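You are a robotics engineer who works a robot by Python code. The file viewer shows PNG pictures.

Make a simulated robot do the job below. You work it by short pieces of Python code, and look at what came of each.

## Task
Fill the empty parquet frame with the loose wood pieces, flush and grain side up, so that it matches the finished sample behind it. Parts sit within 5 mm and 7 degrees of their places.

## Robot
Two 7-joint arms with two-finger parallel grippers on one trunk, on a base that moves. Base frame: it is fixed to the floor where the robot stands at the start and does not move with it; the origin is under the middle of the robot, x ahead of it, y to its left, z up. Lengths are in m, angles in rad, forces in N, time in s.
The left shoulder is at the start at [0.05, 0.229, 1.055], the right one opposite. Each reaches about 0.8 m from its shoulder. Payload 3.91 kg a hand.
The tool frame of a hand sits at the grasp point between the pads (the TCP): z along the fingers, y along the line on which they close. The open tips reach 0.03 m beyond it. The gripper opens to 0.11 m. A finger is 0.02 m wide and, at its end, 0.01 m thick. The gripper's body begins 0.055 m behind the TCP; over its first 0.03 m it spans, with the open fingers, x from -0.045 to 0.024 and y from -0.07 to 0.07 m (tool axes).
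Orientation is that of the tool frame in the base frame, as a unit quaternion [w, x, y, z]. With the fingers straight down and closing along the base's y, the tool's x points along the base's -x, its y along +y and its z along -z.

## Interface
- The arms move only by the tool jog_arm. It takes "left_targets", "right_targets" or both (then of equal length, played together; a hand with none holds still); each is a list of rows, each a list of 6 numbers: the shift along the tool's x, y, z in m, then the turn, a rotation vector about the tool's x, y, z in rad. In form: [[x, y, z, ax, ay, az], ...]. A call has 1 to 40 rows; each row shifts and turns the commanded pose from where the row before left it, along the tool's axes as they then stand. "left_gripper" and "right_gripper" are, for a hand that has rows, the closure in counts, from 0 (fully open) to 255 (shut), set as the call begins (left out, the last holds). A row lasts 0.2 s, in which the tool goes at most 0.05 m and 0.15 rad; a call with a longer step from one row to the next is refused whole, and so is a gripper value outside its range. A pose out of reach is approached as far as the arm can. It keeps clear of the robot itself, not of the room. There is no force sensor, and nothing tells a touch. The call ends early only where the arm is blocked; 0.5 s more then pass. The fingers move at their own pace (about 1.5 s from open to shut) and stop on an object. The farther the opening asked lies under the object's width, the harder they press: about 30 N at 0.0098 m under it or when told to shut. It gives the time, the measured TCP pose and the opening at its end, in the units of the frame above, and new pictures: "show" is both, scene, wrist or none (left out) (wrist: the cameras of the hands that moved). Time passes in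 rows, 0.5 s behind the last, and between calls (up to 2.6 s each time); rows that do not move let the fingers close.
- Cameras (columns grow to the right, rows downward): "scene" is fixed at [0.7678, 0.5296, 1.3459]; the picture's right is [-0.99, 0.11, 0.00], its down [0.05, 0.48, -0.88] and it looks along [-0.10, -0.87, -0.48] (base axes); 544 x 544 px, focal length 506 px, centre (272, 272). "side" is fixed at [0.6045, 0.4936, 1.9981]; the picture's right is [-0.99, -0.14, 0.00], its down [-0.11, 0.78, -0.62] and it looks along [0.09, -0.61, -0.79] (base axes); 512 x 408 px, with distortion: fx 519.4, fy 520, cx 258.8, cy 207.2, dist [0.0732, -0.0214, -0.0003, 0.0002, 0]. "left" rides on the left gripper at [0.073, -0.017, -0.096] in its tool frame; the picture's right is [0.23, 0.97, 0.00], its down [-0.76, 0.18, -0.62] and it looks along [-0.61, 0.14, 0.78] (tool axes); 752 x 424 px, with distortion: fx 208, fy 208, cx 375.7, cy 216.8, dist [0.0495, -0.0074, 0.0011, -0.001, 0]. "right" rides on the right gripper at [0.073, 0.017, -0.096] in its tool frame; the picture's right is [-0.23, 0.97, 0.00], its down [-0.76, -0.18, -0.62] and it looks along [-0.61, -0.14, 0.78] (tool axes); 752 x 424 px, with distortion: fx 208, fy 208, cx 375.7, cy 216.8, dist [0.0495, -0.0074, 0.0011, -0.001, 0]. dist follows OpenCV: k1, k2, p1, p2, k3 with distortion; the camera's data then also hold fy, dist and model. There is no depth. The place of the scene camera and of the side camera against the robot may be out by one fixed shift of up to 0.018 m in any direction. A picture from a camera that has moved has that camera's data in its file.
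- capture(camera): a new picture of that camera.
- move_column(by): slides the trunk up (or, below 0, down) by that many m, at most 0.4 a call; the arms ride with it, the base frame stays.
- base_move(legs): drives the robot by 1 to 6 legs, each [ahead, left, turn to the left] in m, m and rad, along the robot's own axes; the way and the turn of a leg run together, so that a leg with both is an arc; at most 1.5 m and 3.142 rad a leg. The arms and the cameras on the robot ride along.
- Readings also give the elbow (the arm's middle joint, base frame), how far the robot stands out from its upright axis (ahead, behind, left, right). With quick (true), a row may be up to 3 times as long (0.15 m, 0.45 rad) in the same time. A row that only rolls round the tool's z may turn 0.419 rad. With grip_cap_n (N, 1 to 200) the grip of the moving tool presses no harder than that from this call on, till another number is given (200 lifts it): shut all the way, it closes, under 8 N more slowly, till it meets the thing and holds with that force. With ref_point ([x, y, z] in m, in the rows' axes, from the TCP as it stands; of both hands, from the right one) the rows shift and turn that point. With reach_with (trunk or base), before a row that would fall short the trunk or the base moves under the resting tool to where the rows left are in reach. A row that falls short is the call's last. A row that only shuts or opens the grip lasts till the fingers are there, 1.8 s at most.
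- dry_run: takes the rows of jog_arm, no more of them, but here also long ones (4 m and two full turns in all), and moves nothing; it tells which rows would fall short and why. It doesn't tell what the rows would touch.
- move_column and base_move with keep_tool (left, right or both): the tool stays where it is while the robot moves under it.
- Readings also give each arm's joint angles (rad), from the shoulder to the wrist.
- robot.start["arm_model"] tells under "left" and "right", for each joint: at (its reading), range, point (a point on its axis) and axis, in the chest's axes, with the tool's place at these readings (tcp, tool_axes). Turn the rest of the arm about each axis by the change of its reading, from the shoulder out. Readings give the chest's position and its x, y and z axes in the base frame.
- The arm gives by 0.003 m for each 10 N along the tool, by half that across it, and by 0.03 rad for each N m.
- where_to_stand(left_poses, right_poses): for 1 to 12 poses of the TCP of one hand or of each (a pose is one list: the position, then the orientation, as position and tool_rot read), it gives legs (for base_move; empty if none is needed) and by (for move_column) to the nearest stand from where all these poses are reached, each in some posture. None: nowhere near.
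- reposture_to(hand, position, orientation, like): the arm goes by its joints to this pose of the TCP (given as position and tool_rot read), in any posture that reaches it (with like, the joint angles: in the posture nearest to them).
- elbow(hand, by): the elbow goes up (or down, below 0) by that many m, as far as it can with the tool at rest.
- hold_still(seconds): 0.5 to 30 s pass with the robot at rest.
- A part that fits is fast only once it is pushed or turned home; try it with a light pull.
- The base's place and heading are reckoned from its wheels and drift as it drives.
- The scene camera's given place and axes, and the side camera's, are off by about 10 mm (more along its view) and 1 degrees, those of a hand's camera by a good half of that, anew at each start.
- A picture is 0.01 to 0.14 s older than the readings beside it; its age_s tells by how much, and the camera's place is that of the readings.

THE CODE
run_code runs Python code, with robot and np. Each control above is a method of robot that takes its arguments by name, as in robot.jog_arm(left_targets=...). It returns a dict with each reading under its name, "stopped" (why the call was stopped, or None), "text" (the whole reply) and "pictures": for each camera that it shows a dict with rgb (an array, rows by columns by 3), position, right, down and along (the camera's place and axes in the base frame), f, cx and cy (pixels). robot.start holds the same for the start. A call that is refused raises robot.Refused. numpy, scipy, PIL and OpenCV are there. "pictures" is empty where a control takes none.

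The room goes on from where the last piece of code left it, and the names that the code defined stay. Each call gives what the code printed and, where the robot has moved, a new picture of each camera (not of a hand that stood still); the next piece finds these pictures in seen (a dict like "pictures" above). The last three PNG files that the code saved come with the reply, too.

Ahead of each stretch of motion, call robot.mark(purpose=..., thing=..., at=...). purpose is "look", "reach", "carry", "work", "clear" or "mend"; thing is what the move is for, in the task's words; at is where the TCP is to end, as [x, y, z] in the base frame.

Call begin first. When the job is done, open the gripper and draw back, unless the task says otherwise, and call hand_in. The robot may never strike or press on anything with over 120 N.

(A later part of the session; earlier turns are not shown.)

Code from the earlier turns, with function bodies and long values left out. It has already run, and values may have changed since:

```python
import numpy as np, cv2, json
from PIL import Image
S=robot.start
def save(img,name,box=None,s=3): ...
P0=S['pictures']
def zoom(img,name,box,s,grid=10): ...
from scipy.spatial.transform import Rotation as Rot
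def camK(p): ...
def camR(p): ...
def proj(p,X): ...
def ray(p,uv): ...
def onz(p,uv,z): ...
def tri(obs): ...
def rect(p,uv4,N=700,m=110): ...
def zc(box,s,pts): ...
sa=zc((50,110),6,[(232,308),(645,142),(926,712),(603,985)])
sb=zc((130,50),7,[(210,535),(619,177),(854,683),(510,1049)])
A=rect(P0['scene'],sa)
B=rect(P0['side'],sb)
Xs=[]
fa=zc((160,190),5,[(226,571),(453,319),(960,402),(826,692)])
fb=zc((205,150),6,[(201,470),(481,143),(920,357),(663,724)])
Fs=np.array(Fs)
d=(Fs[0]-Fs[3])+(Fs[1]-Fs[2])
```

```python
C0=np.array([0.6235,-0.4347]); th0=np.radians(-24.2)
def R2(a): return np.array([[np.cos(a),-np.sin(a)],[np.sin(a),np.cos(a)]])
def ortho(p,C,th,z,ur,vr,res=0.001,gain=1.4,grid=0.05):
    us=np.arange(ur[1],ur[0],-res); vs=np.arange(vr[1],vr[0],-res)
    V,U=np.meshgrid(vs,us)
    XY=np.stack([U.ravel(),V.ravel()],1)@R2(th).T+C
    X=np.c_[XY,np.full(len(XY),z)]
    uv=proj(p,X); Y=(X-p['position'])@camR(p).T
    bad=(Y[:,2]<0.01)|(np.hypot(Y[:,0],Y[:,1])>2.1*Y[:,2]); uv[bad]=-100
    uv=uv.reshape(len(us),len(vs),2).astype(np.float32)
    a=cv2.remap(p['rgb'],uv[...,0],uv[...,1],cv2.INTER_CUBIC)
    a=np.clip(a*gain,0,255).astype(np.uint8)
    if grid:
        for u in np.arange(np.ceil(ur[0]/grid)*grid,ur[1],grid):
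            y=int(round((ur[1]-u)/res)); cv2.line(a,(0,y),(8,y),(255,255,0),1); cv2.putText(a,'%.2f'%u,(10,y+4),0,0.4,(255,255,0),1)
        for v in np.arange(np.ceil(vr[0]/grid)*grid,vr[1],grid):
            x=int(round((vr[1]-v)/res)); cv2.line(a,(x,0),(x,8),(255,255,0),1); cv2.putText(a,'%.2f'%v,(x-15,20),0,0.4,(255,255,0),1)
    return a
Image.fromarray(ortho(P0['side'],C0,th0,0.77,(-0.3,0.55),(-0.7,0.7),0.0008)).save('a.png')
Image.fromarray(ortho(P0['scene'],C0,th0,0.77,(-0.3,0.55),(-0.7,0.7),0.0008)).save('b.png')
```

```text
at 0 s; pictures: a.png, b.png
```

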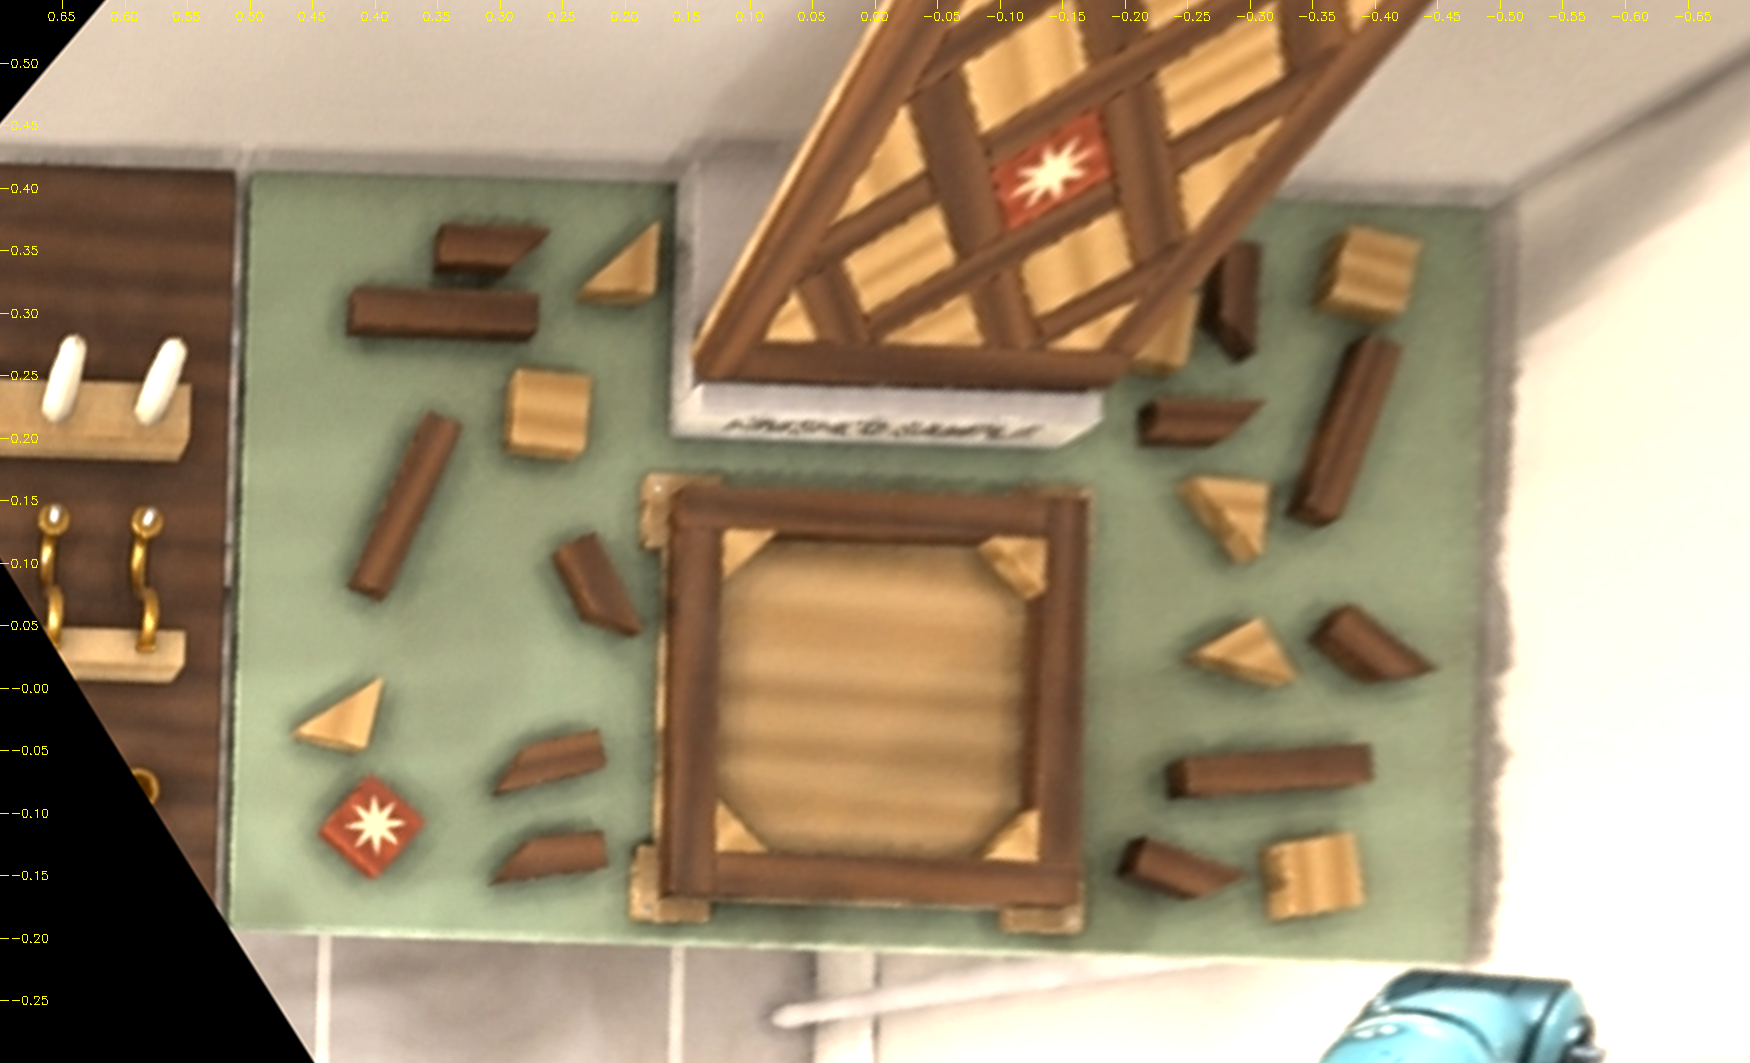

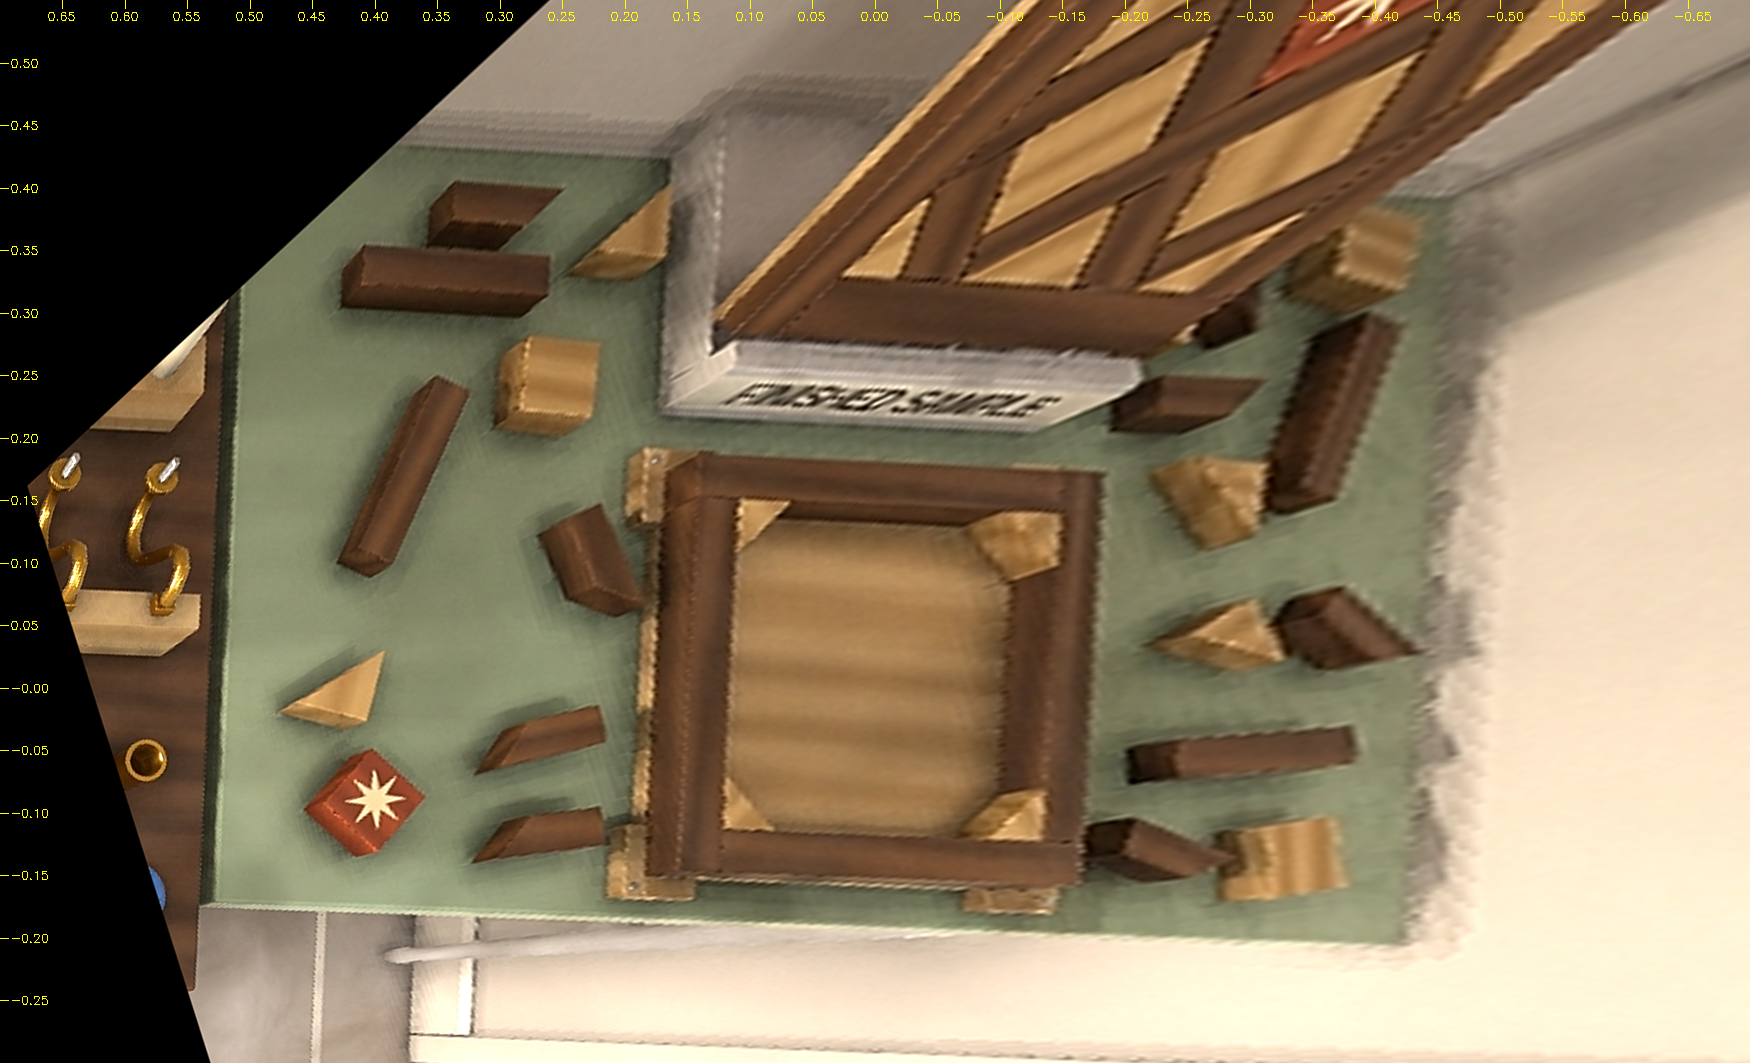

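```python
zoom(P0['scene']['rgb'],'a.png',(400,60,544,544),2.5)
zoom(P0['side']['rgb'],'b.png',(350,110,512,408),4)
def T2B(u,v): return C0+R2(th0)@np.array([u,v])
def B2T(xy): return R2(-th0)@(np.array(xy[:2])-C0)
print(B2T([0,0]))
def Rdown(yaw):
    # yaw: heading of -x tool (camera looks along this heading)
    return Rot.from_euler('z',yaw).as_matrix()@np.diag([-1.,1,-1])
def q_of(R):
    q=Rot.from_matrix(R).as_quat(); return [q[3],q[0],q[1],q[2]]
def R_of(q): return Rot.from_quat([q[1],q[2],q[3],q[0]]).as_matrix()
def pose(u,v,z,yaw): return [*T2B(u,v),z]+q_of(Rdown(th0+np.radians(yaw)))
for kw in [dict(left_poses=[pose(0.35,0.31,0.79,-90)]),dict(left_poses=[pose(0.35,0.31,0.79,-90),pose(0,0,0.79,-45)]),dict(right_poses=[pose(0.33,-0.39,0.79,0),pose(0,0,0.79,45)]),dict(left_poses=[pose(0.33,-0.39,0.79,0),pose(0,0,0.79,-45)]),dict(left_poses=[pose(0.1,0.1,0.79,-45)],right_poses=[pose(0.1,-0.1,0.79,45)])]:
    try:
        r=robot.where_to_stand(**kw); print(r['text'])
    except Exception as e: print('ERR',e)
```

```text
[-0.74690044  0.1409116 ]
legs: [[0.375, 0.0, 0.0], [0.0, 0.0, -1.571]]
by: 0.0
legs: [[0.375, 0.0, 0.0], [0.0, 0.0, -1.571]]
by: 0.0
legs: None
by: None
legs: None
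by: None
legs: [[0.3, -0.3, 0.0], [0.0, 0.0, -0.262]]
by: 0.0
at 0 s; pictures: scene, side, a.png, b.png
```

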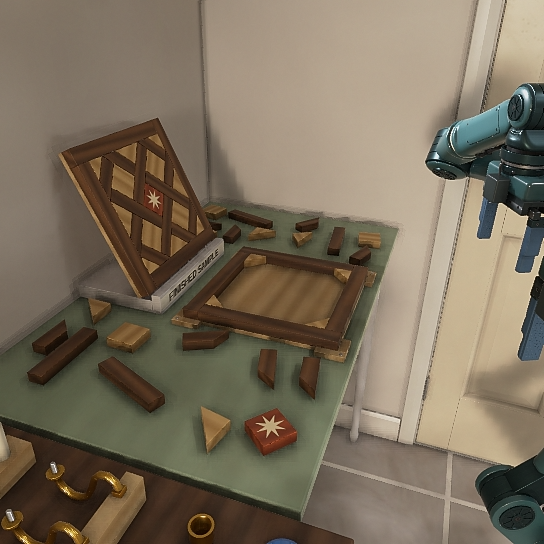

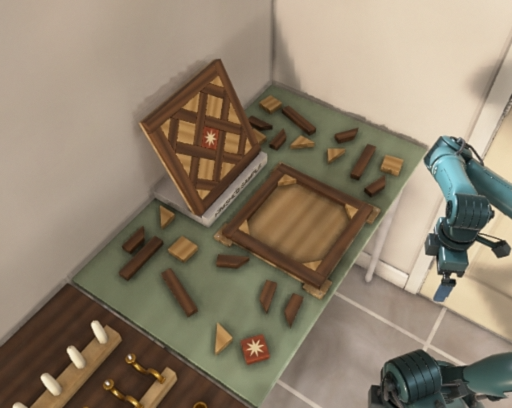

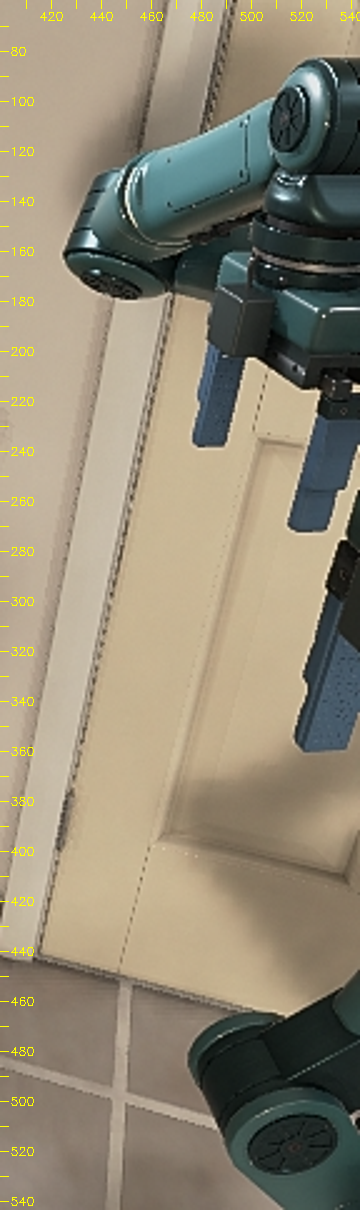

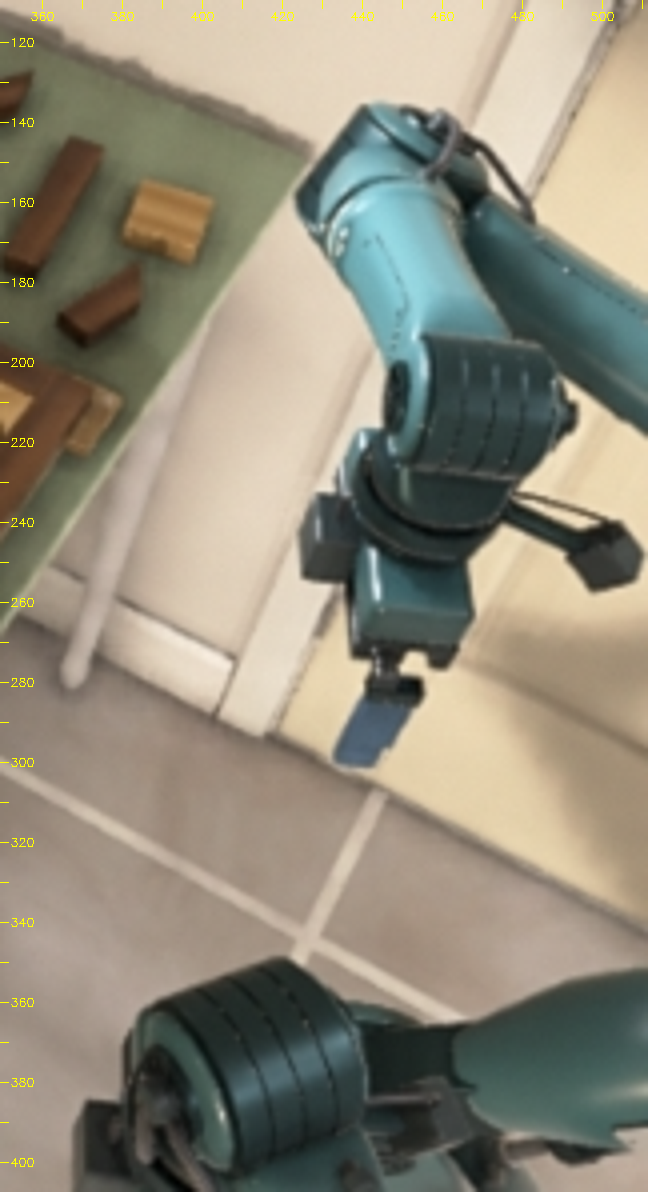

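```python
src=r'''
import numpy as np, cv2
from scipy.ndimage import map_coordinates
from scipy.optimize import least_squares
from scipy.spatial.transform import Rotation as Rot
def shrink(P,d):
    P=np.array(P,float); n=len(P); out=[]
    for i in range(n):
        e0=P[i]-P[i-1]; e1=P[(i+1)%n]-P[i]
        n0=np.array([-e0[1],e0[0]])/np.linalg.norm(e0); n1=np.array([-e1[1],e1[0]])/np.linalg.norm(e1)
        out.append(P[i]+np.linalg.solve(np.array([n0,n1]),[d,d]))
    return np.array(out)
def shape(kind,G,g=None):
    s,w=G['s'],G['w']; g=G['g'] if g is None else g
    if kind=='L': a=s+w/2; P=[(-a,-w/2),(a,-w/2),(a,w/2),(-a,w/2)]
    elif kind=='S': P=[(-s/2,-w/2),(s/2,-w/2),(s/2+w,w/2),(-s/2,w/2)]
    elif kind in 'QX': P=[(-s/2,-s/2),(s/2,-s/2),(s/2,s/2),(-s/2,s/2)]
    elif kind=='T': h=s/2**.5; P=[(-h,0),(h,0),(0,h)]
    return shrink(P,g/2)
def R2(a): return np.array([[np.cos(a),-np.sin(a)],[np.sin(a),np.cos(a)]])
def prism(P,z0,z1,T=None):
    n=len(P); V=np.r_[np.c_[P,np.full(n,z1)],np.c_[P,np.full(n,z0)]]
    return V if T is None else V@T[:3,:3].T+T[:3,3]
def Tm(x,y,z,a):
    T=np.eye(4); T[:2,:2]=R2(a); T[:3,3]=x,y,z; return T
def T6(v):
    T=np.eye(4); T[:3,:3]=Rot.from_rotvec(v[3:6]).as_matrix(); T[:3,3]=v[:3]; return T
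def faces(V):
    n=len(V)//2; up=V[0]-V[n]; up=up/np.linalg.norm(up)
    N=[up,-up]; D=[up@V[0],-up@V[n]]
    for i in range(n):
        m=np.cross(V[(i+1)%n]-V[i],up); m/=np.linalg.norm(m); N.append(m); D.append(m@V[i])
    return np.array(N),np.array(D)
def edges(V,c):
    "visible edges (i,j,kind,silhouette)"
    n=len(V)//2; N,D=faces(V); f=N@c-D>0; out=[]
    for i in range(n):
        j=(i+1)%n
        for (a,b,fa,fb,k) in [(i,j,0,2+i,'t'),(n+i,n+j,1,2+i,'b'),(i,n+i,2+i,2+(i-1)%n,'v')]:
            if f[fa] or f[fb]: out.append((a,b,k,f[fa]!=f[fb]))
    return out
def hidden(X,c,V,eps=0.0):
    N,D=faces(V); D=D+eps; d=X-c
    den=d@N.T; num=D-N@c
    with np.errstate(divide='ignore',invalid='ignore'): t=num/den
    t0=np.where(den<0,t,-np.inf).max(1); t1=np.where(den>0,t,np.inf).min(1)
    return (np.maximum(t0,0)<np.minimum(t1,1))
class Cam:
    def __init__(s,p,T):
        s.K=(p['f'],p.get('fy',p['f']),p['cx'],p['cy']); s.d=np.array(p.get('dist',np.zeros(5)),float); s.T=T
    @property
    def c(s): return s.T[:3,3]
    def loc(s,X): return (np.atleast_2d(X)-s.T[:3,3])@s.T[:3,:3]
    def proj(s,X):
        Y=s.loc(X); d=s.d; z=np.maximum(Y[:,2],1e-4)
        x=Y[:,0]/z; y=Y[:,1]/z; r2=x*x+y*y; rr=np.minimum(r2,5.)
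        k=1+d[0]*rr+d[1]*rr*rr
        xd=x*k+2*d[2]*x*y+d[3]*(r2+2*x*x); yd=y*k+d[2]*(r2+2*y*y)+2*d[3]*x*y
        o=np.stack([s.K[0]*xd+s.K[2],s.K[1]*yd+s.K[3]],1); o[r2>9]=1e4; return o
    def ray(s,uv):
        K=np.array([[s.K[0],0,s.K[2]],[0,s.K[1],s.K[3]],[0,0,1.]]); uv=np.atleast_2d(np.asarray(uv,float))
        n=cv2.undistortPointsIter(uv.reshape(-1,1,2),K,s.d,None,None,(3,100,1e-10)).reshape(-1,2)
        return np.c_[n,np.ones(len(n))]@s.T[:3,:3].T
    def onz(s,uv,z):
        v=s.ray(uv); return s.c+v*((z-s.c[2])/v[:,2])[:,None]
def Tpic(p):
    R=np.array([p['right'],p['down'],p['along']],float); U,_,Vt=np.linalg.svd(R)
    T=np.eye(4); T[:3,:3]=(U@Vt).T; T[:3,3]=p['position']; return T
def feat(rgb):
    a=np.log(rgb.astype(np.float32)+12.)
    return np.stack([a.mean(2),2.0*(a[...,0]-a[...,1]),1.5*(a[...,1]-a[...,2])],-1)
def samples(cam,objs,name,sel=None,step=2.5,mask=None,margin=3.,size=None):
    V=objs[name]; out=[]
    for (a,b,k,sil) in edges(V,cam.c):
        if sel is not None and not sel(name,a,b,k,sil): continue
        q=cam.proj(V[a]+np.linspace(0,1,9)[:,None]*(V[b]-V[a])); dl=np.linalg.norm(np.diff(q,axis=0),axis=1); ln=dl[dl<500].sum()
        if ln<2*margin+1: continue
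        t=np.linspace(margin/ln,1-margin/ln,max(2,int((ln-2*margin)/step)))
        X=V[a]+t[:,None]*(V[b]-V[a]); uv=cam.proj(X)
        ok=(uv[:,0]>6)&(uv[:,1]>6)&(uv[:,0]<size[1]-7)&(uv[:,1]<size[0]-7)
        if not ok.any(): continue
        if mask is not None: ok[ok]&=mask[uv[ok,1].round().astype(int),uv[ok,0].round().astype(int)]
        for o,W in objs.items():
            if o!=name and ok.any(): ok&=~hidden(X,cam.c,W,-0.0003 if o[0]!='_' else 0.002)
        for tt in t[ok]: out.append((a,b,tt))
    return np.array(out).reshape(-1,3)
def spts(V,sm):
    A=V[sm[:,0].astype(int)];B=V[sm[:,1].astype(int)]
    return A+sm[:,2:3]*(B-A),B-A
def measure(F,cam,V,sm,r,thr=0.04):
    X,d=spts(V,sm); uv=cam.proj(X); tg=cam.proj(X+1e-3*d)-uv; tg/=np.linalg.norm(tg,axis=1,keepdims=True)+1e-12
    n=np.c_[-tg[:,1],tg[:,0]]; o=np.arange(-r-1.5,r+1.51,0.25); prof=0
    for k in(-1,0,1):
        q=uv[:,None]+o[None,:,None]*n[:,None]+k*tg[:,None]
        prof=prof+np.stack([map_coordinates(F[...,c],[q[...,1],q[...,0]],order=1,mode='nearest') for c in range(3)],-1)/3
    g=np.linalg.norm(prof[:,6:]-prof[:,:-6],axis=2)/1.5; oo=o[3:-3]
    sc=g*np.exp(-0.5*(oo/(1.2*r))**2); i=sc[:,3:-3].argmax(1)+3; I=np.arange(len(i))
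    idx=i[:,None]+np.arange(-3,4); gg=g[I[:,None],idx]; ww=(gg-gg.min(1,keepdims=True))+1e-9
    off=(oo[idx]*ww).sum(1)/ww.sum(1)
    ok=(g[I,i]>thr)&(i>3)&(i<len(oo)-4)
    return sm[ok],(uv+off[:,None]*n)[ok],n[ok],g[I,i][ok]
def resid(cam,V,m):
    return ((cam.proj(spts(V,m[0])[0])-m[1])*m[2]).sum(1)
def overlay(rgb,cam,objs,box,s,names=None,gain=1.4,pts=None,col=(0,255,255)):
    a=cv2.resize(np.ascontiguousarray(rgb[box[1]:box[3],box[0]:box[2]]),None,fx=s,fy=s,interpolation=cv2.INTER_CUBIC)
    a=np.clip(a*gain,0,255).astype(np.uint8)
    for nm in (objs if names is None else names):
        sm=samples(cam,objs,nm,step=5./s,margin=0.1,size=rgb.shape)
        if len(sm)==0: continue
        uv=(cam.proj(spts(objs[nm],sm)[0])-box[:2]+0.5)*s-0.5
        for x,y in uv: cv2.circle(a,(int(round(x)),int(round(y))),1,col if nm[0]!='_' else (255,0,255),-1)
    if pts is not None:
        for x,y in (pts-box[:2]+0.5)*s-0.5: cv2.circle(a,(int(round(x)),int(round(y))),1,(255,0,0),-1)
    return a
def frame_objs(G):
    h=G['L']/2; o=h+G['fw']; z0=G['zf']; z1=z0+G['h']; O={}; c=G['c']
    for k in range(4):
        T=Tm(0,0,0,k*np.pi/2); e=o if k%2==0 else h
        O['F%d'%k]=prism(np.array([(h,-e),(o,-e),(o,e),(h,e)]),z0,z1,T)
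        O['C%d'%k]=prism(np.array([(h,h-c),(h,h),(h-c,h)]),z0,z1,T)
    return O
'''
open('vis.py','w').write(src); exec(src)
G=dict(s=0.06,w=0.03,g=0.001,h=0.02,zf=0.006,L=0.2546,fw=0.033,c=0.042)
def o2(x,y): return np.array([0.55-y*0.0008,0.7-x*0.0008])
def ang(a,b): d=o2(*b)-o2(*a); return np.arctan2(d[1],d[0])
init={'S1':((478,245),(440,245),(540,245)),'S2':((590,570),(575,545),(610,612)),'S3':((563,750),(600,745),(525,760)),'S4':((565,848),(600,845),(525,853)),
'L1':((447,305),(360,305),(535,307)),'L2':((405,502),(368,585),(443,420)),'Q1':((552,407),(515,407),(590,410)),'X':((375,822),(375,822),(400,798)),
'T1':((622,258),(657,224),(586,293)),'T2':((340,706),(382,680),(298,733)),
'S5':((1243,285),(1243,250),(1240,330)),'S6':((1190,415),(1155,415),(1230,415)),'S7':((1372,640),(1345,622),(1405,660)),'S8':((1168,865),(1138,853),(1205,877)),
'L3':((1352,428),(1320,510),(1383,342)),'L4':((1278,768),(1185,773),(1370,761)),'Q2':((1380,268),(1345,262),(1415,273)),'Q3':((1320,872),(1325,908),(1315,836)),'Q4':((1150,322),(1145,360),(1153,285)),
'T3':((1232,515),(1263,552),(1197,480)),'T4':((1250,668),(1205,657),(1297,680))}
PC={k:np.r_[o2(*v[0]),ang(v[1],v[2])] for k,v in init.items()}
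def piece(k,pc,G,z=0.): return prism(shape(k[0],G),z,z+G['h'],Tm(pc[0],pc[1],0,pc[2]))
def world(G,PC):
    O=frame_objs(G)
    for k,pc in PC.items(): O[k]=piece(k,pc,G)
    return O
TBW0=Tm(C0[0],C0[1],0.751,th0)  # world(table)->base
camsF={c:Cam(P0[c],np.linalg.inv(TBW0)@Tpic(P0[c])) for c in('scene','side')}
Image.fromarray(overlay(P0['side']['rgb'],camsF['side'],world(G,PC),(100,80,430,380),4)).save('a.png')
```

```text
at 0 s; pictures: a.png
```

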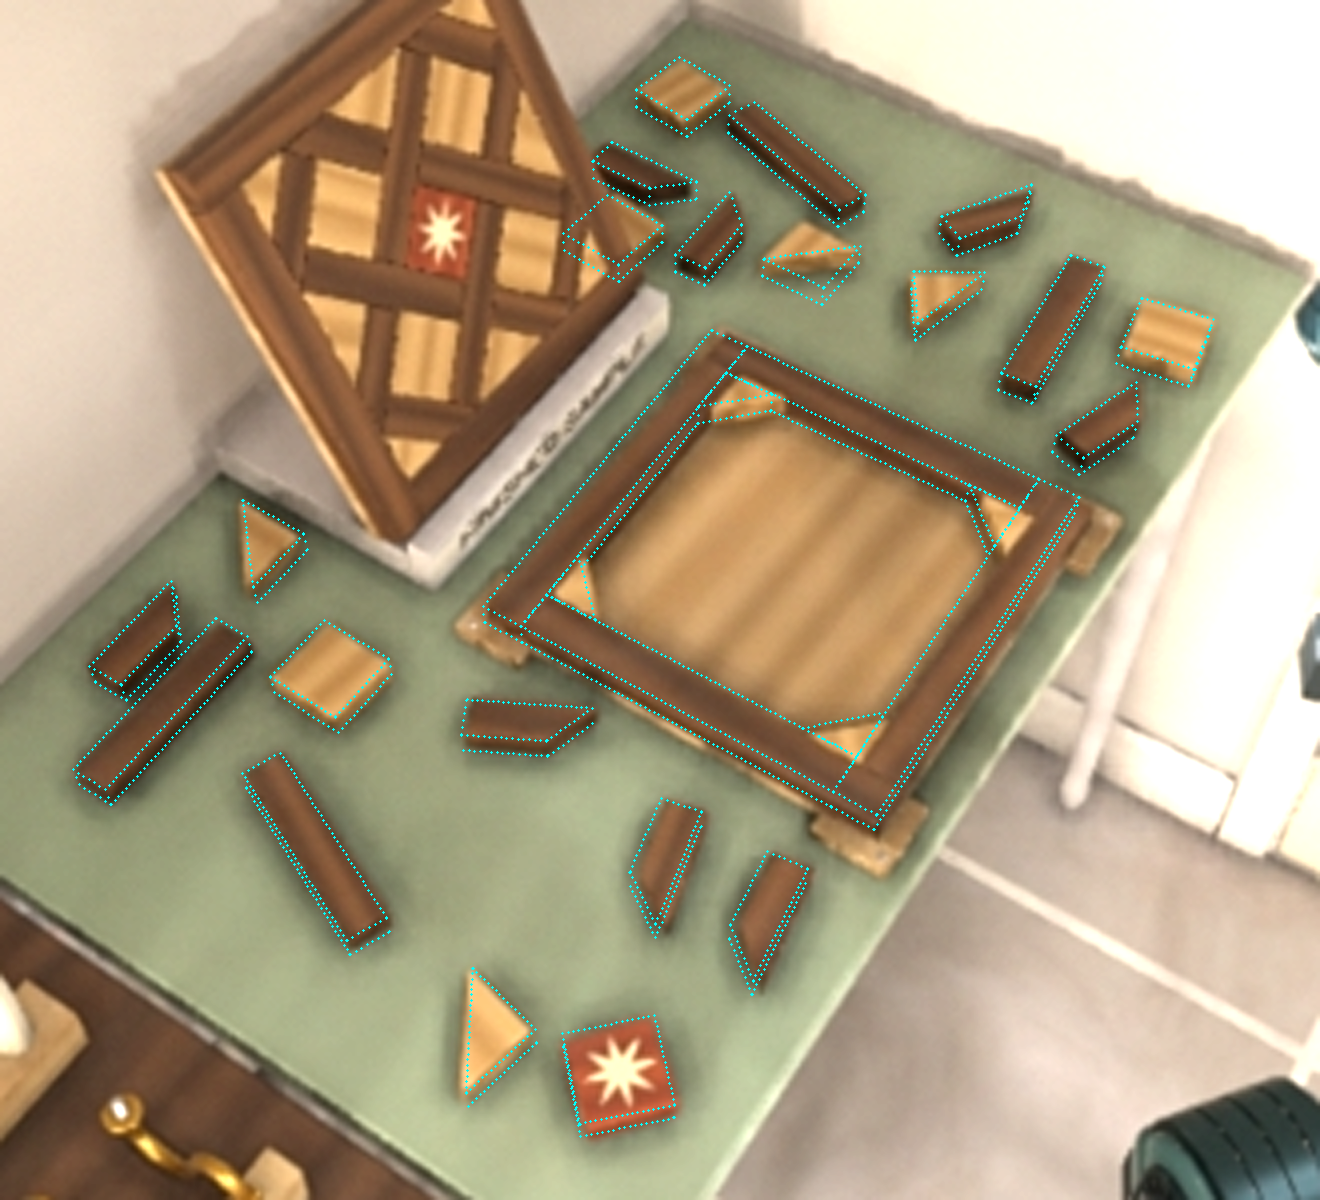

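```python
PC['T3']=np.r_[o2(1232,515),ang((1197,480),(1263,552))]
# point-based start for all four cameras
def fitcam(cam,X,uv,wp=0.01,wr=0.02):
    T0=cam.T.copy()
    def f(v):
        cam.T=T0@T6(v); return np.r_[(cam.proj(X)-uv).ravel(),v[:3]/wp*0.7,v[3:]/wr*0.7]
    r=least_squares(f,np.zeros(6)); f(r.x); return r
h=G['L']/2; zt=G['zf']+G['h']
FC=np.array([(h,h,zt),(h,-h,zt),(-h,-h,zt),(-h,h,zt)])
ex_side=zc((100,80),4,[(590,1071),(470,968),(1213,315),(683,60),(170,583)]); ex_side[0]=zc((100,80),4,[(619,1069)])
ex_scene=np.r_[zc((0,100),3,[(810,978),(603,918),(1140,398),(636,315),(194,659)])]
Xe=camsF['side'].onz(ex_side,0.02)
def fall(v):
    c1=Cam(P0['scene'],Ts0['scene']@T6(v[:6])); c2=Cam(P0['side'],Ts0['side']@T6(v[6:12]))
    X=np.r_[FC,np.c_[v[12:].reshape(-1,2),np.full(5,0.02)]]
    return np.r_[(c1.proj(X)-np.r_[fa,ex_scene]).ravel(),(c2.proj(X)-np.r_[fb,ex_side]).ravel(),v[:3]/0.03,v[6:9]/0.03]
Ts0={c:camsF[c].T.copy() for c in camsF}
r=least_squares(fall,np.r_[np.zeros(12),Xe[:,:2].ravel()]); print(r.x[:12].round(4),r.fun.round(1))
old=Cam(P0['side'],Ts0['side'])
camsF['scene'].T=Ts0['scene']@T6(r.x[:6]); camsF['side'].T=Ts0['side']@T6(r.x[6:12])
for k,pc in PC.items():
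    X=np.array([[pc[0],pc[1],0.02],[pc[0]+0.03*np.cos(pc[2]),pc[1]+0.03*np.sin(pc[2]),0.02]])
    Y=camsF['side'].onz(old.proj(X),0.02); d=Y[1]-Y[0]; PC[k]=np.r_[Y[0,:2],np.arctan2(d[1],d[0])]
SP=np.array([tri([(dict(P0['scene'],position=camsF['scene'].c,right=camsF['scene'].T[:3,0],down=camsF['scene'].T[:3,1],along=camsF['scene'].T[:3,2]),a),(dict(P0['side'],position=camsF['side'].c,right=camsF['side'].T[:3,0],down=camsF['side'].T[:3,1],along=camsF['side'].T[:3,2]),b)])[0] for a,b in zip(sa,sb)])
print(SP.round(4))
cs=SP.mean(0); ey=(SP[0]-SP[1]+SP[3]-SP[2]); ey/=np.linalg.norm(ey); ex=(SP[0]-SP[3]+SP[1]-SP[2]); ex-=ey*(ex@ey); ex/=np.linalg.norm(ex)
TS=np.eye(4); TS[:3,:3]=np.c_[ex,ey,np.cross(ex,ey)]; TS[:3,3]=cs
OCC={'_sample':prism(np.array([(-1,-1),(1,-1),(1,1),(-1,1)])*0.161,-0.026,0,TS),'_stand':prism(np.array([(0.2,-0.16),(0.4,-0.16),(0.4,0.16),(0.2,0.16)]),0,0.02),'_lip':prism(np.array([(0.2,-0.16),(0.22,-0.16),(0.22,0.16),(0.2,0.16)]),0,0.04)}
Image.fromarray(overlay(P0['scene']['rgb'],camsF['scene'],{**world(G,PC),**OCC},(10,110,400,470),3.5)).save('a.png')
```

```text
[ 0.0279  0.0148  0.0119  0.0107 -0.0175 -0.0271  0.0057  0.0021  0.0082
  0.0012 -0.0085 -0.0232] [ 0.3 -0.1 -0.   0.1 -0.3  0.6  0.3  0.3  0.  -0.2 -0.  -0.2 -0.2 -0.4
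  0.2 -0.3 -0.2  0.2  0.1 -0.1 -0.1 -0.3 -0.2 -0.3 -0.  -0.  -0.1  0.2
 -0.   0.3  0.1  0.3 -0.2  0.1  0.4 -0.2  0.9  0.5  0.4  0.2  0.1  0.3]
[[ 0.3619  0.1329  0.3021]
 [ 0.3605 -0.1214  0.3026]
 [ 0.2482 -0.1211  0.0777]
 [ 0.2498  0.13    0.0742]]
at 0 s; pictures: a.png
```

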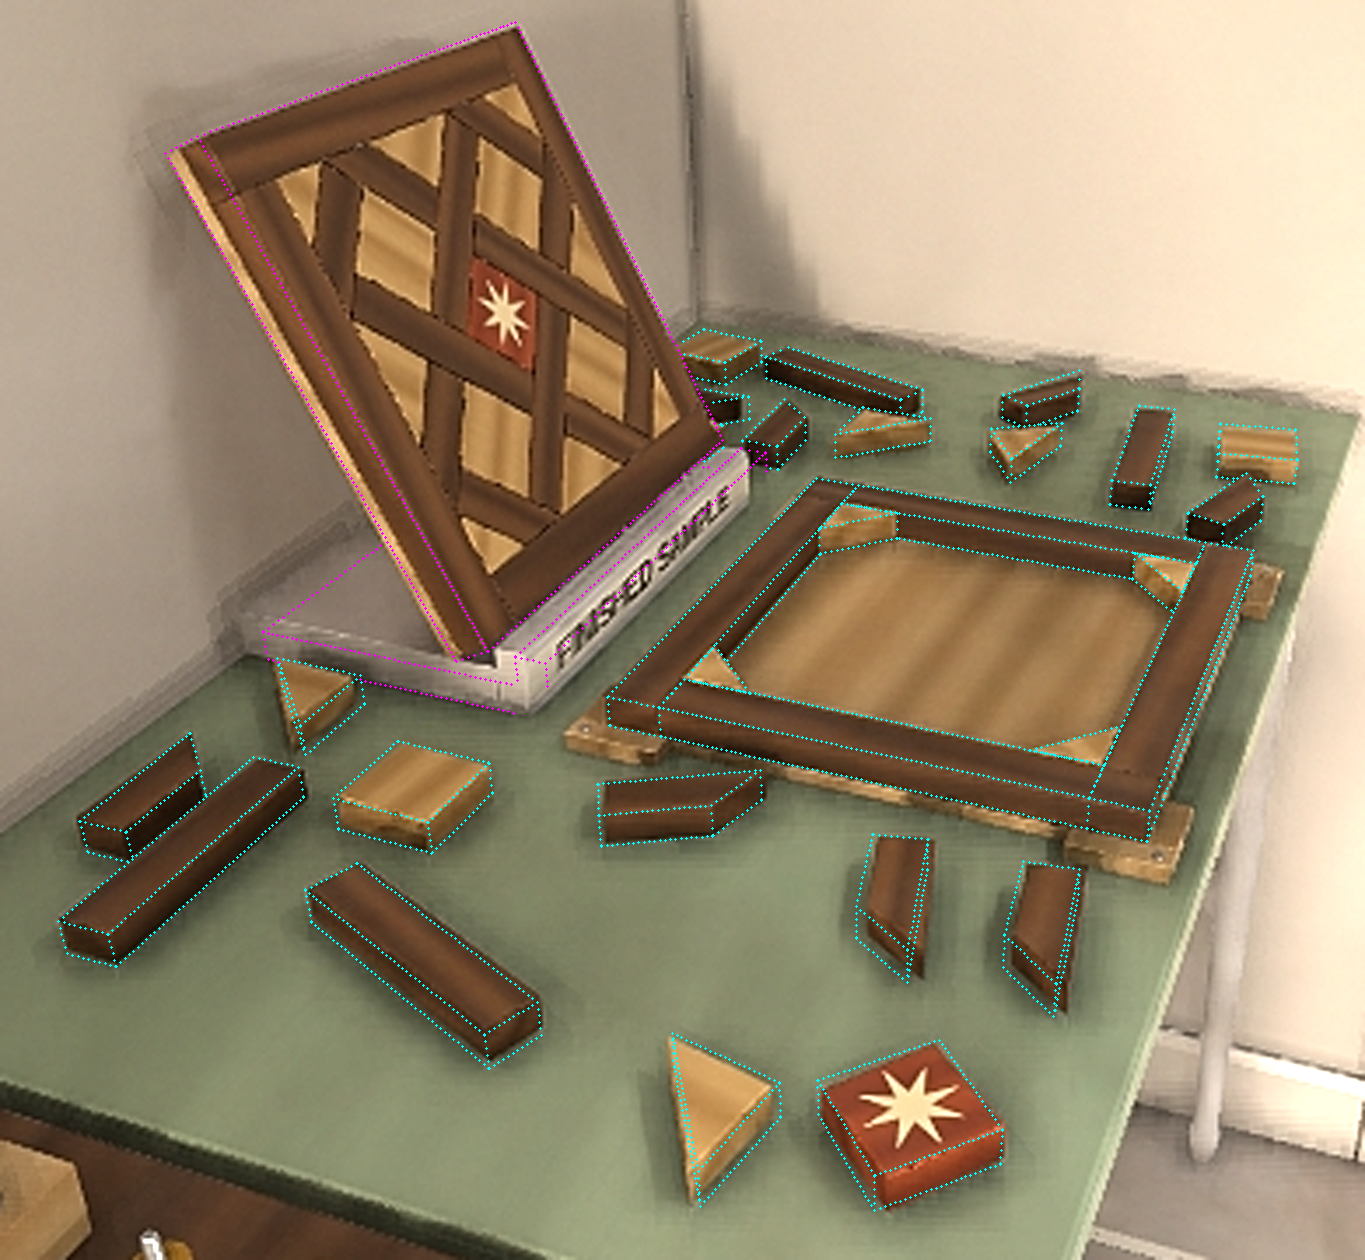

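```python
import time
def selF(name,a,b,k,sil):
    if name[0]=='F':
        if k=='v': return False
        e=tuple(sorted((a%4,b%4)))
        if e==(0,3): return True          # inner
        if e==(1,2): return k=='t' and sil
        return False
    if name[0]=='C':
        e=tuple(sorted((a%3,b%3)))
        return k=='t' and (e!=(0,2) or sil)
    return sil
FF={c:feat(P0[c]['rgb']) for c in camsF}
keys=list(PC); gk=['s','w','g','h','zf','fw','c']
def run_ba(r):
    global G
    O={**world(G,PC),**OCC}; M=[]
    for c in camsF:
        for nm in O:
            if nm[0]=='_': continue
            sm=samples(camsF[c],O,nm,selF,step=2,margin=2,size=P0[c]['rgb'].shape)
            if len(sm): M.append((c,nm,measure(FF[c],camsF[c],O[nm],sm,r)))
    Tb={c:camsF[c].T.copy() for c in camsF}
    x0=np.r_[np.zeros(12),[G[k] for k in gk],np.concatenate([PC[k] for k in keys])]
    def f(x):
        g=dict(G,**dict(zip(gk,x[12:12+len(gk)]))); pc=dict(zip(keys,x[12+len(gk):].reshape(-1,3)))
        O=world(g,pc); cs={c:Cam(P0[c],Tb[c]@T6(x[6*i:6*i+6])) for i,c in enumerate(camsF)}
        return np.concatenate([resid(cs[c],O[nm],m) for c,nm,m in M]+[[(g['s']+g['w']-G['L']/8**.5)*1e4],(x-x0)*3])
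    r=least_squares(f,x0,loss='soft_l1',f_scale=0.3,x_scale=0.01,max_nfev=8)
    x=r.x; G=dict(G,**dict(zip(gk,x[12:12+len(gk)]))); PC.update(zip(keys,x[12+len(gk):].reshape(-1,3)))
    for i,c in enumerate(camsF): camsF[c].T=Tb[c]@T6(x[6*i:6*i+6])
    print(len(r.fun),np.median(abs(r.fun)).round(3),{k:round(float(v),4) for k,v in G.items()})
t=time.time()
for r_ in (3,2.5,2,1.5): run_ba(r_)
print(time.time()-t)
for k in PC: print(k,PC[k][:2].round(4),np.degrees(PC[k][2]).round(1))
Image.fromarray(overlay(P0['scene']['rgb'],camsF['scene'],{**world(G,PC),**OCC},(10,190,400,470),4.5)).save('a.png')
for c in camsF:
    T=Tpic(P0[c])@np.linalg.inv(camsF[c].T); print(c,T[:3,3].round(4),np.degrees(Rot.from_matrix(T[:3,:3]).as_rotvec()).round(2))
```

```text
2059 0.292 {'s': 0.0589, 'w': 0.0311, 'g': 0.0013, 'h': 0.0193, 'zf': 0.0062, 'L': 0.2546, 'fw': 0.0343, 'c': 0.0414}
2050 0.201 {'s': 0.0591, 'w': 0.0308, 'g': 0.0013, 'h': 0.0194, 'zf': 0.0097, 'L': 0.2546, 'fw': 0.0335, 'c': 0.0419}
2059 0.17 {'s': 0.0594, 'w': 0.0311, 'g': 0.0014, 'h': 0.0193, 'zf': 0.0101, 'L': 0.2546, 'fw': 0.0338, 'c': 0.0419}
2054 0.154 {'s': 0.0592, 'w': 0.0309, 'g': 0.0013, 'h': 0.0194, 'zf': 0.0101, 'L': 0.2546, 'fw': 0.0338, 'c': 0.0419}
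9.999942064285278
S1 [0.3545 0.3227] -89.0
S2 [0.095  0.2239] -151.1
S3 [-0.0518  0.2402] 103.8
S4 [-0.129   0.2364] 98.2
L1 [0.3025 0.3465] -90.2
L2 [0.147  0.3728] -22.3
Q1 [0.2243 0.2607] -91.1
X [-0.1114  0.3927] -43.7
T1 [0.3505 0.2091] 135.0
T2 [-0.0151  0.424 ] 123.2
S5 [ 0.3546 -0.2858] 179.5
S6 [ 0.2315 -0.2419] -88.6
S7 [ 0.057 -0.397] -120.9
S8 [-0.1265 -0.2458] -108.3
L3 [ 0.2295 -0.3816] -18.8
L4 [-0.046  -0.3279] -84.4
Q2 [ 0.3552 -0.3956] -97.4
Q3 [-0.1297 -0.3632] 9.7
Q4 [ 0.3077 -0.2117] -4.5
T3 [ 0.1529 -0.2814] -135.8
T4 [ 0.0343 -0.3015] -102.5
scene [ 0.6349 -0.4247  0.7559] [  0.7   -0.93 -26.05]
side [ 0.6168 -0.4249  0.7549] [  0.13   0.1  -25.83]
at 0 s; pictures: a.png
```

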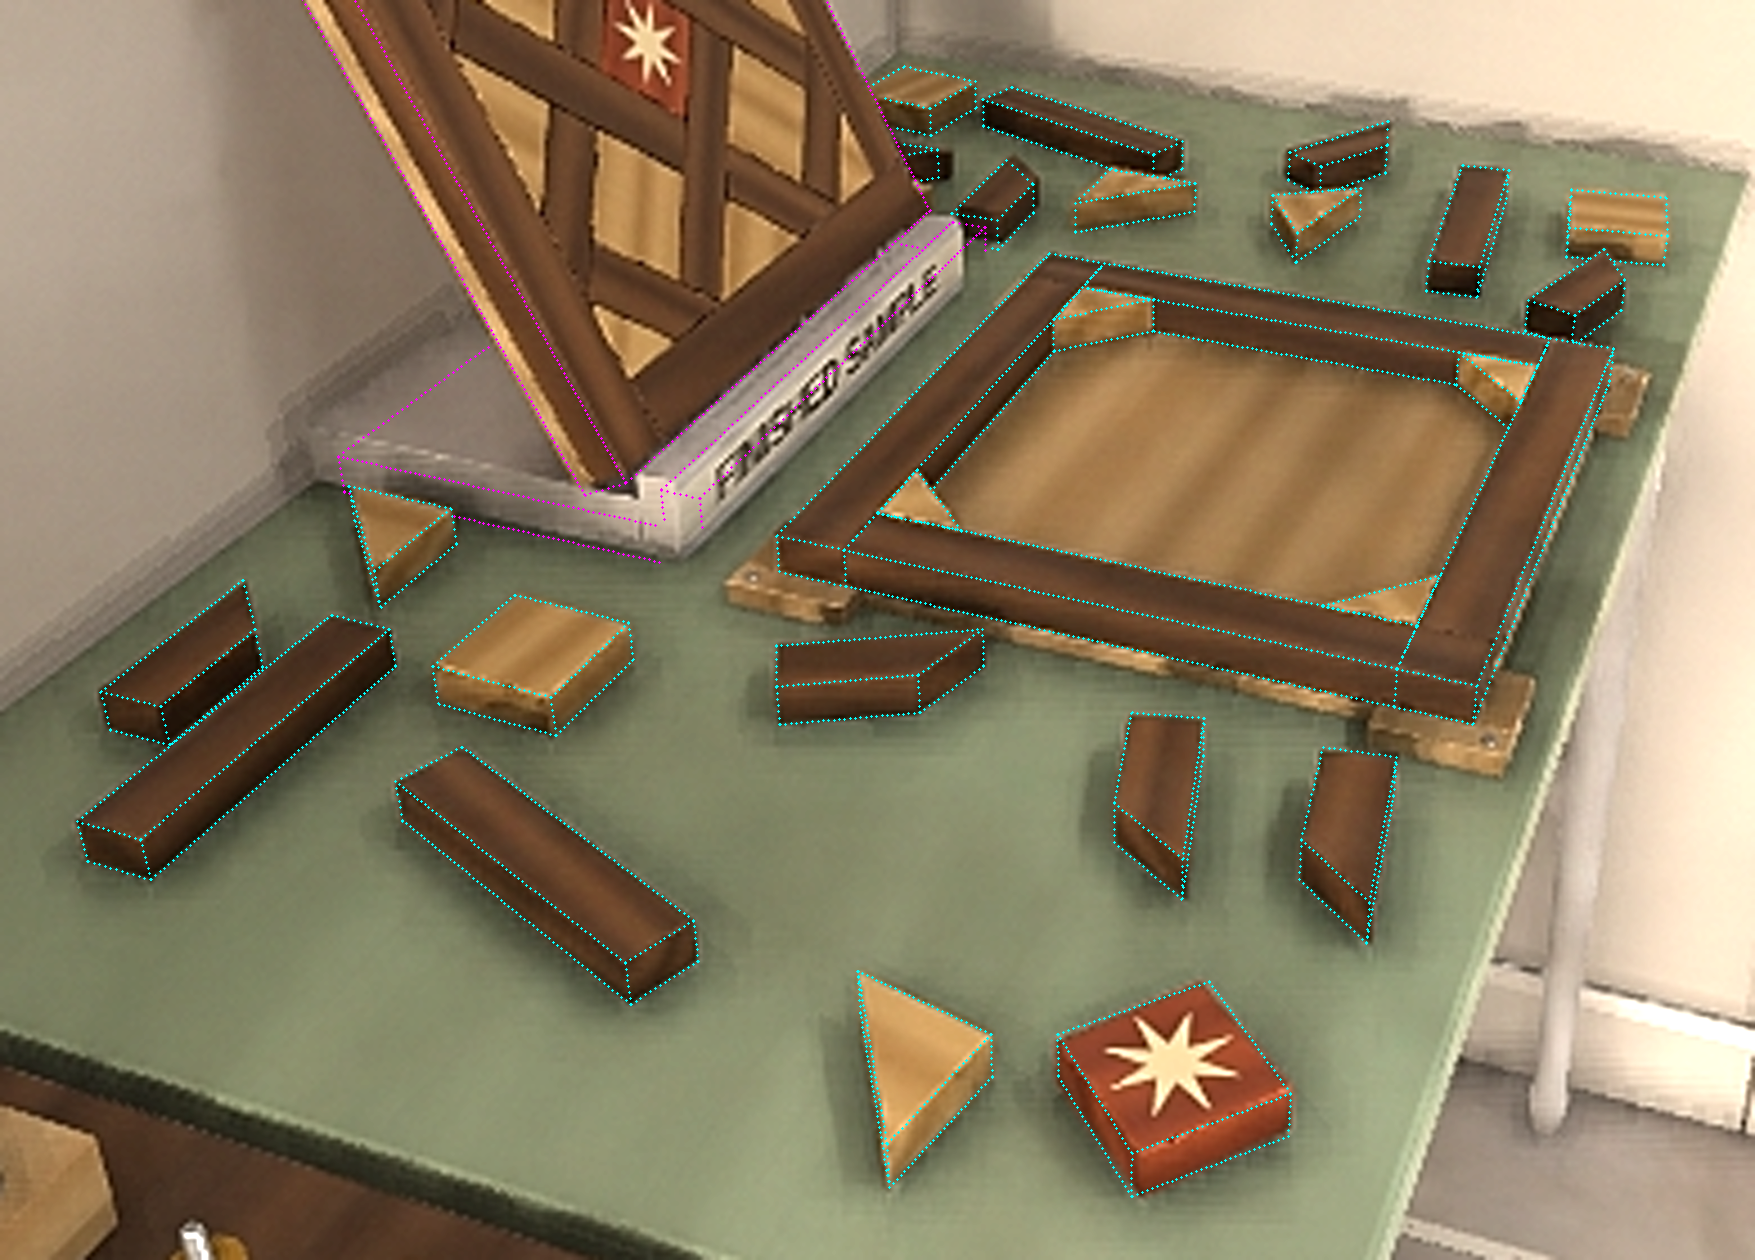

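```python
def triW(obs):
    A=np.zeros((3,3));b=np.zeros(3)
    for c,uv in obs:
        v=c.ray(uv)[0];v/=np.linalg.norm(v);M=np.eye(3)-np.outer(v,v);A+=M;b+=M@c.c
    X=np.linalg.solve(A,b); return X.round(4),[np.round(c.proj(X)[0]-uv,1) for c,uv in obs]
cS,cD=camsF['scene'],camsF['side']
SP=np.array([triW([(cS,a),(cD,b)])[0] for a,b in zip(sa,sb)]); print(SP)
cs=SP.mean(0); ey=(SP[0]-SP[1]+SP[3]-SP[2]); ey/=np.linalg.norm(ey); ex=(SP[0]-SP[3]+SP[1]-SP[2]); ex-=ey*(ex@ey); ex/=np.linalg.norm(ex)
TS=np.eye(4); TS[:3,:3]=np.c_[ex,ey,np.cross(ex,ey)]; TS[:3,3]=cs
print('table corners',cS.onz([(398,227),(302,521),(210,201)],0).round(3),cD.onz([(427,147),(271,85),(72,283)],0).round(3))
print('stand front-left bottom',cS.onz(zc((50,110),6,[(665,1222),(180,1122)]),0).round(3), 'lip top',triW([(cS,zc((50,110),6,[(660,1122)])[0]),(cD,zc((130,50),7,[(550,1192)])[0])]),triW([(cS,zc((50,110),6,[(1042,775)])[0]),(cD,zc((130,50),7,[(962,735)])[0])]))
print('wall floor',cS.onz([(414,442),(500,462)],-0.755).round(3),cD.onz([(415,293),(510,341)],-0.755).round(3))
print('wall corner',triW([(cS,(203,20)),(cD,(271,10))]))
p=P0['scene']; v=ray(p,[(517,517),(476,482),(490,465)])
for y in (0.08,0.06,-0.06): print(y,(p['position']+v*((y-p['position'][1])/v[:,1])[:,None]).round(3))
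TBW=Tm(0.625,-0.425,0.755,np.radians(-25.95))
print(np.linalg.inv(TBW)@[0,0,0,1])
```

```text
[[ 0.3646  0.1276  0.3026]
 [ 0.3634 -0.1269  0.3036]
 [ 0.2505 -0.1253  0.0786]
 [ 0.252   0.1252  0.0741]]
table corners [[-0.192 -0.511  0.   ]
 [-0.198  0.514  0.   ]
 [ 0.418 -0.503  0.   ]] [[-0.19  -0.512  0.   ]
 [ 0.416 -0.496  0.   ]
 [ 0.407  0.508  0.   ]]
stand front-left bottom [[0.219 0.153 0.   ]
 [0.42  0.157 0.   ]] lip top (array([0.2094, 0.1602, 0.0467]), [array([1.1, 0.2]), array([-0.7, -0.2])]) (array([ 0.2107, -0.1529,  0.0448]), [array([0.3, 0.1]), array([-0.2, -0.1])])
wall floor [[-0.355 -0.446 -0.755]
 [-0.633 -0.457 -0.755]] [[-0.355 -0.469 -0.755]
 [-0.751 -0.478 -0.755]]
wall corner (array([ 0.2228, -0.1499,  0.5429]), [array([8. , 1.7]), array([-6.8, -1.7])])
0.08 [[0.342 0.08  0.653]
 [0.425 0.08  0.743]
 [0.412 0.08  0.776]]
0.06 [[0.323 0.06  0.622]
 [0.41  0.06  0.716]
 [0.396 0.06  0.75 ]]
-0.06 [[ 0.209 -0.06   0.437]
 [ 0.319 -0.06   0.555]
 [ 0.301 -0.06   0.598]]
[-0.74795948  0.10865826 -0.755       1.        ]
at 0 s; pictures: none, as the robot has not moved
```

```python
def Rtool(yaw,tilt=0.):
    # world-frame tool rotation; yaw = heading the camera looks along (deg); tilt>0: fingers point forward along that heading
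    return Rot.from_euler('z',np.radians(yaw)).as_matrix()@Rot.from_euler('y',-np.radians(tilt)).as_matrix()@np.diag([-1.,1,-1])
def TW(p,yaw,tilt=0.):
    T=np.eye(4);T[:3,:3]=Rtool(yaw,tilt);T[:3,3]=p;return T
def p7(Tw):
    T=TBW@Tw; return [float(x) for x in list(T[:3,3])+q_of(T[:3,:3])]
def stand(**kw):
    r=robot.where_to_stand(**{k:[p7(t) for t in v] for k,v in kw.items()})
    if r['legs'] is None: return None
    T=Tm(-0.003,-0.0016,0,0.001)
    for a,l,t in r['legs']: T=T@Tm(a,l,0,t)
    W=np.linalg.inv(TBW)@T
    return W[:2,3].round(3),np.degrees(np.arctan2(W[1,0],W[0,0])).round(1),r['by'],r['legs']
for u,v,yaw,tl in [(0.355,-0.395,0,0),(0.355,-0.395,0,15),(0.355,-0.395,0,30),(0.355,-0.286,0,0),(0.3,-0.21,0,0),(0.23,-0.38,-19,0),(0.23,-0.25,-88,0),(0.25,0,0,0),(0.3,0,0,0),(0.35,0,0,0),(0.355,0.32,-89,0),(0.35,0.21,-45,0),(0.35,0.21,-45,25)]:
    print(u,v,yaw,tl,'R',stand(right_poses=[TW((u,v,0.04),yaw,tl)]),'L',stand(left_poses=[TW((u,v,0.04),yaw,tl)]))
```

```text
0.355 -0.395 0 0 R None L None
0.355 -0.395 0 15 R (array([-0.383, -0.132]), np.float64(26.0), 0.0, [[0.225, -0.375, 0.0]]) L None
0.355 -0.395 0 30 R (array([-0.383, -0.132]), np.float64(26.0), -0.1, [[0.225, -0.375, 0.0]]) L None
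0.355 -0.286 0 0 R (array([-0.416, -0.065]), np.float64(56.0), 0.0, [[0.225, -0.3, 0.0], [0.0, 0.0, 0.524]]) L None
0.3 -0.21 0 0 R (array([-0.416, -0.065]), np.float64(56.0), 0.0, [[0.225, -0.3, 0.0], [0.0, 0.0, 0.524]]) L (array([-0.416, -0.065]), np.float64(-64.0), 0.0, [[0.225, -0.3, 0.0], [0.0, 0.0, -1.571]])
0.23 -0.38 -19 0 R (array([-0.383, -0.132]), np.float64(26.0), 0.0, [[0.225, -0.375, 0.0]]) L (array([-0.416, -0.065]), np.float64(-64.0), 0.0, [[0.225, -0.3, 0.0], [0.0, 0.0, -1.571]])
0.23 -0.25 -88 0 R (array([-0.382,  0.035]), np.float64(26.0), 0.0, [[0.3, -0.225, 0.0]]) L (array([-0.416, -0.065]), np.float64(-64.0), 0.0, [[0.225, -0.3, 0.0], [0.0, 0.0, -1.571]])
0.25 0 0 0 R (array([-0.38 ,  0.203]), np.float64(26.0), 0.0, [[0.375, -0.075, 0.0]]) L (array([-0.449,  0.002]), np.float64(-64.0), 0.0, [[0.225, -0.225, 0.0], [0.0, 0.0, -1.571]])
0.3 0 0 0 R (array([-0.415,  0.103]), np.float64(56.0), 0.0, [[0.3, -0.15, 0.0], [0.0, 0.0, 0.524]]) L (array([-0.416, -0.065]), np.float64(-64.0), 0.0, [[0.225, -0.3, 0.0], [0.0, 0.0, -1.571]])
0.35 0 0 0 R (array([-0.415,  0.103]), np.float64(56.0), 0.0, [[0.3, -0.15, 0.0], [0.0, 0.0, 0.524]]) L (array([-0.416, -0.065]), np.float64(-64.0), 0.0, [[0.225, -0.3, 0.0], [0.0, 0.0, -1.571]])
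0.355 0.32 -89 0 R (array([-0.38 ,  0.203]), np.float64(86.0), -0.2, [[0.375, -0.075, 0.0], [0.0, 0.0, 1.047]]) L (array([-0.413,  0.27 ]), np.float64(-64.0), 0.0, [[0.375, 0.0, 0.0], [0.0, 0.0, -1.571]])
0.35 0.21 -45 0 R (array([-0.38 ,  0.203]), np.float64(86.0), -0.2, [[0.375, -0.075, 0.0], [0.0, 0.0, 1.047]]) L (array([-0.415,  0.103]), np.float64(-64.0), 0.0, [[0.3, -0.15, 0.0], [0.0, 0.0, -1.571]])
0.35 0.21 -45 25 R (array([-0.413,  0.27 ]), np.float64(56.0), -0.1, [[0.375, 0.0, 0.0], [0.0, 0.0, 0.524]]) L (array([-0.413,  0.27 ]), np.float64(-64.0), 0.0, [[0.375, 0.0, 0.0], [0.0, 0.0, -1.571]])
at 0 s; pictures: scene, side
```

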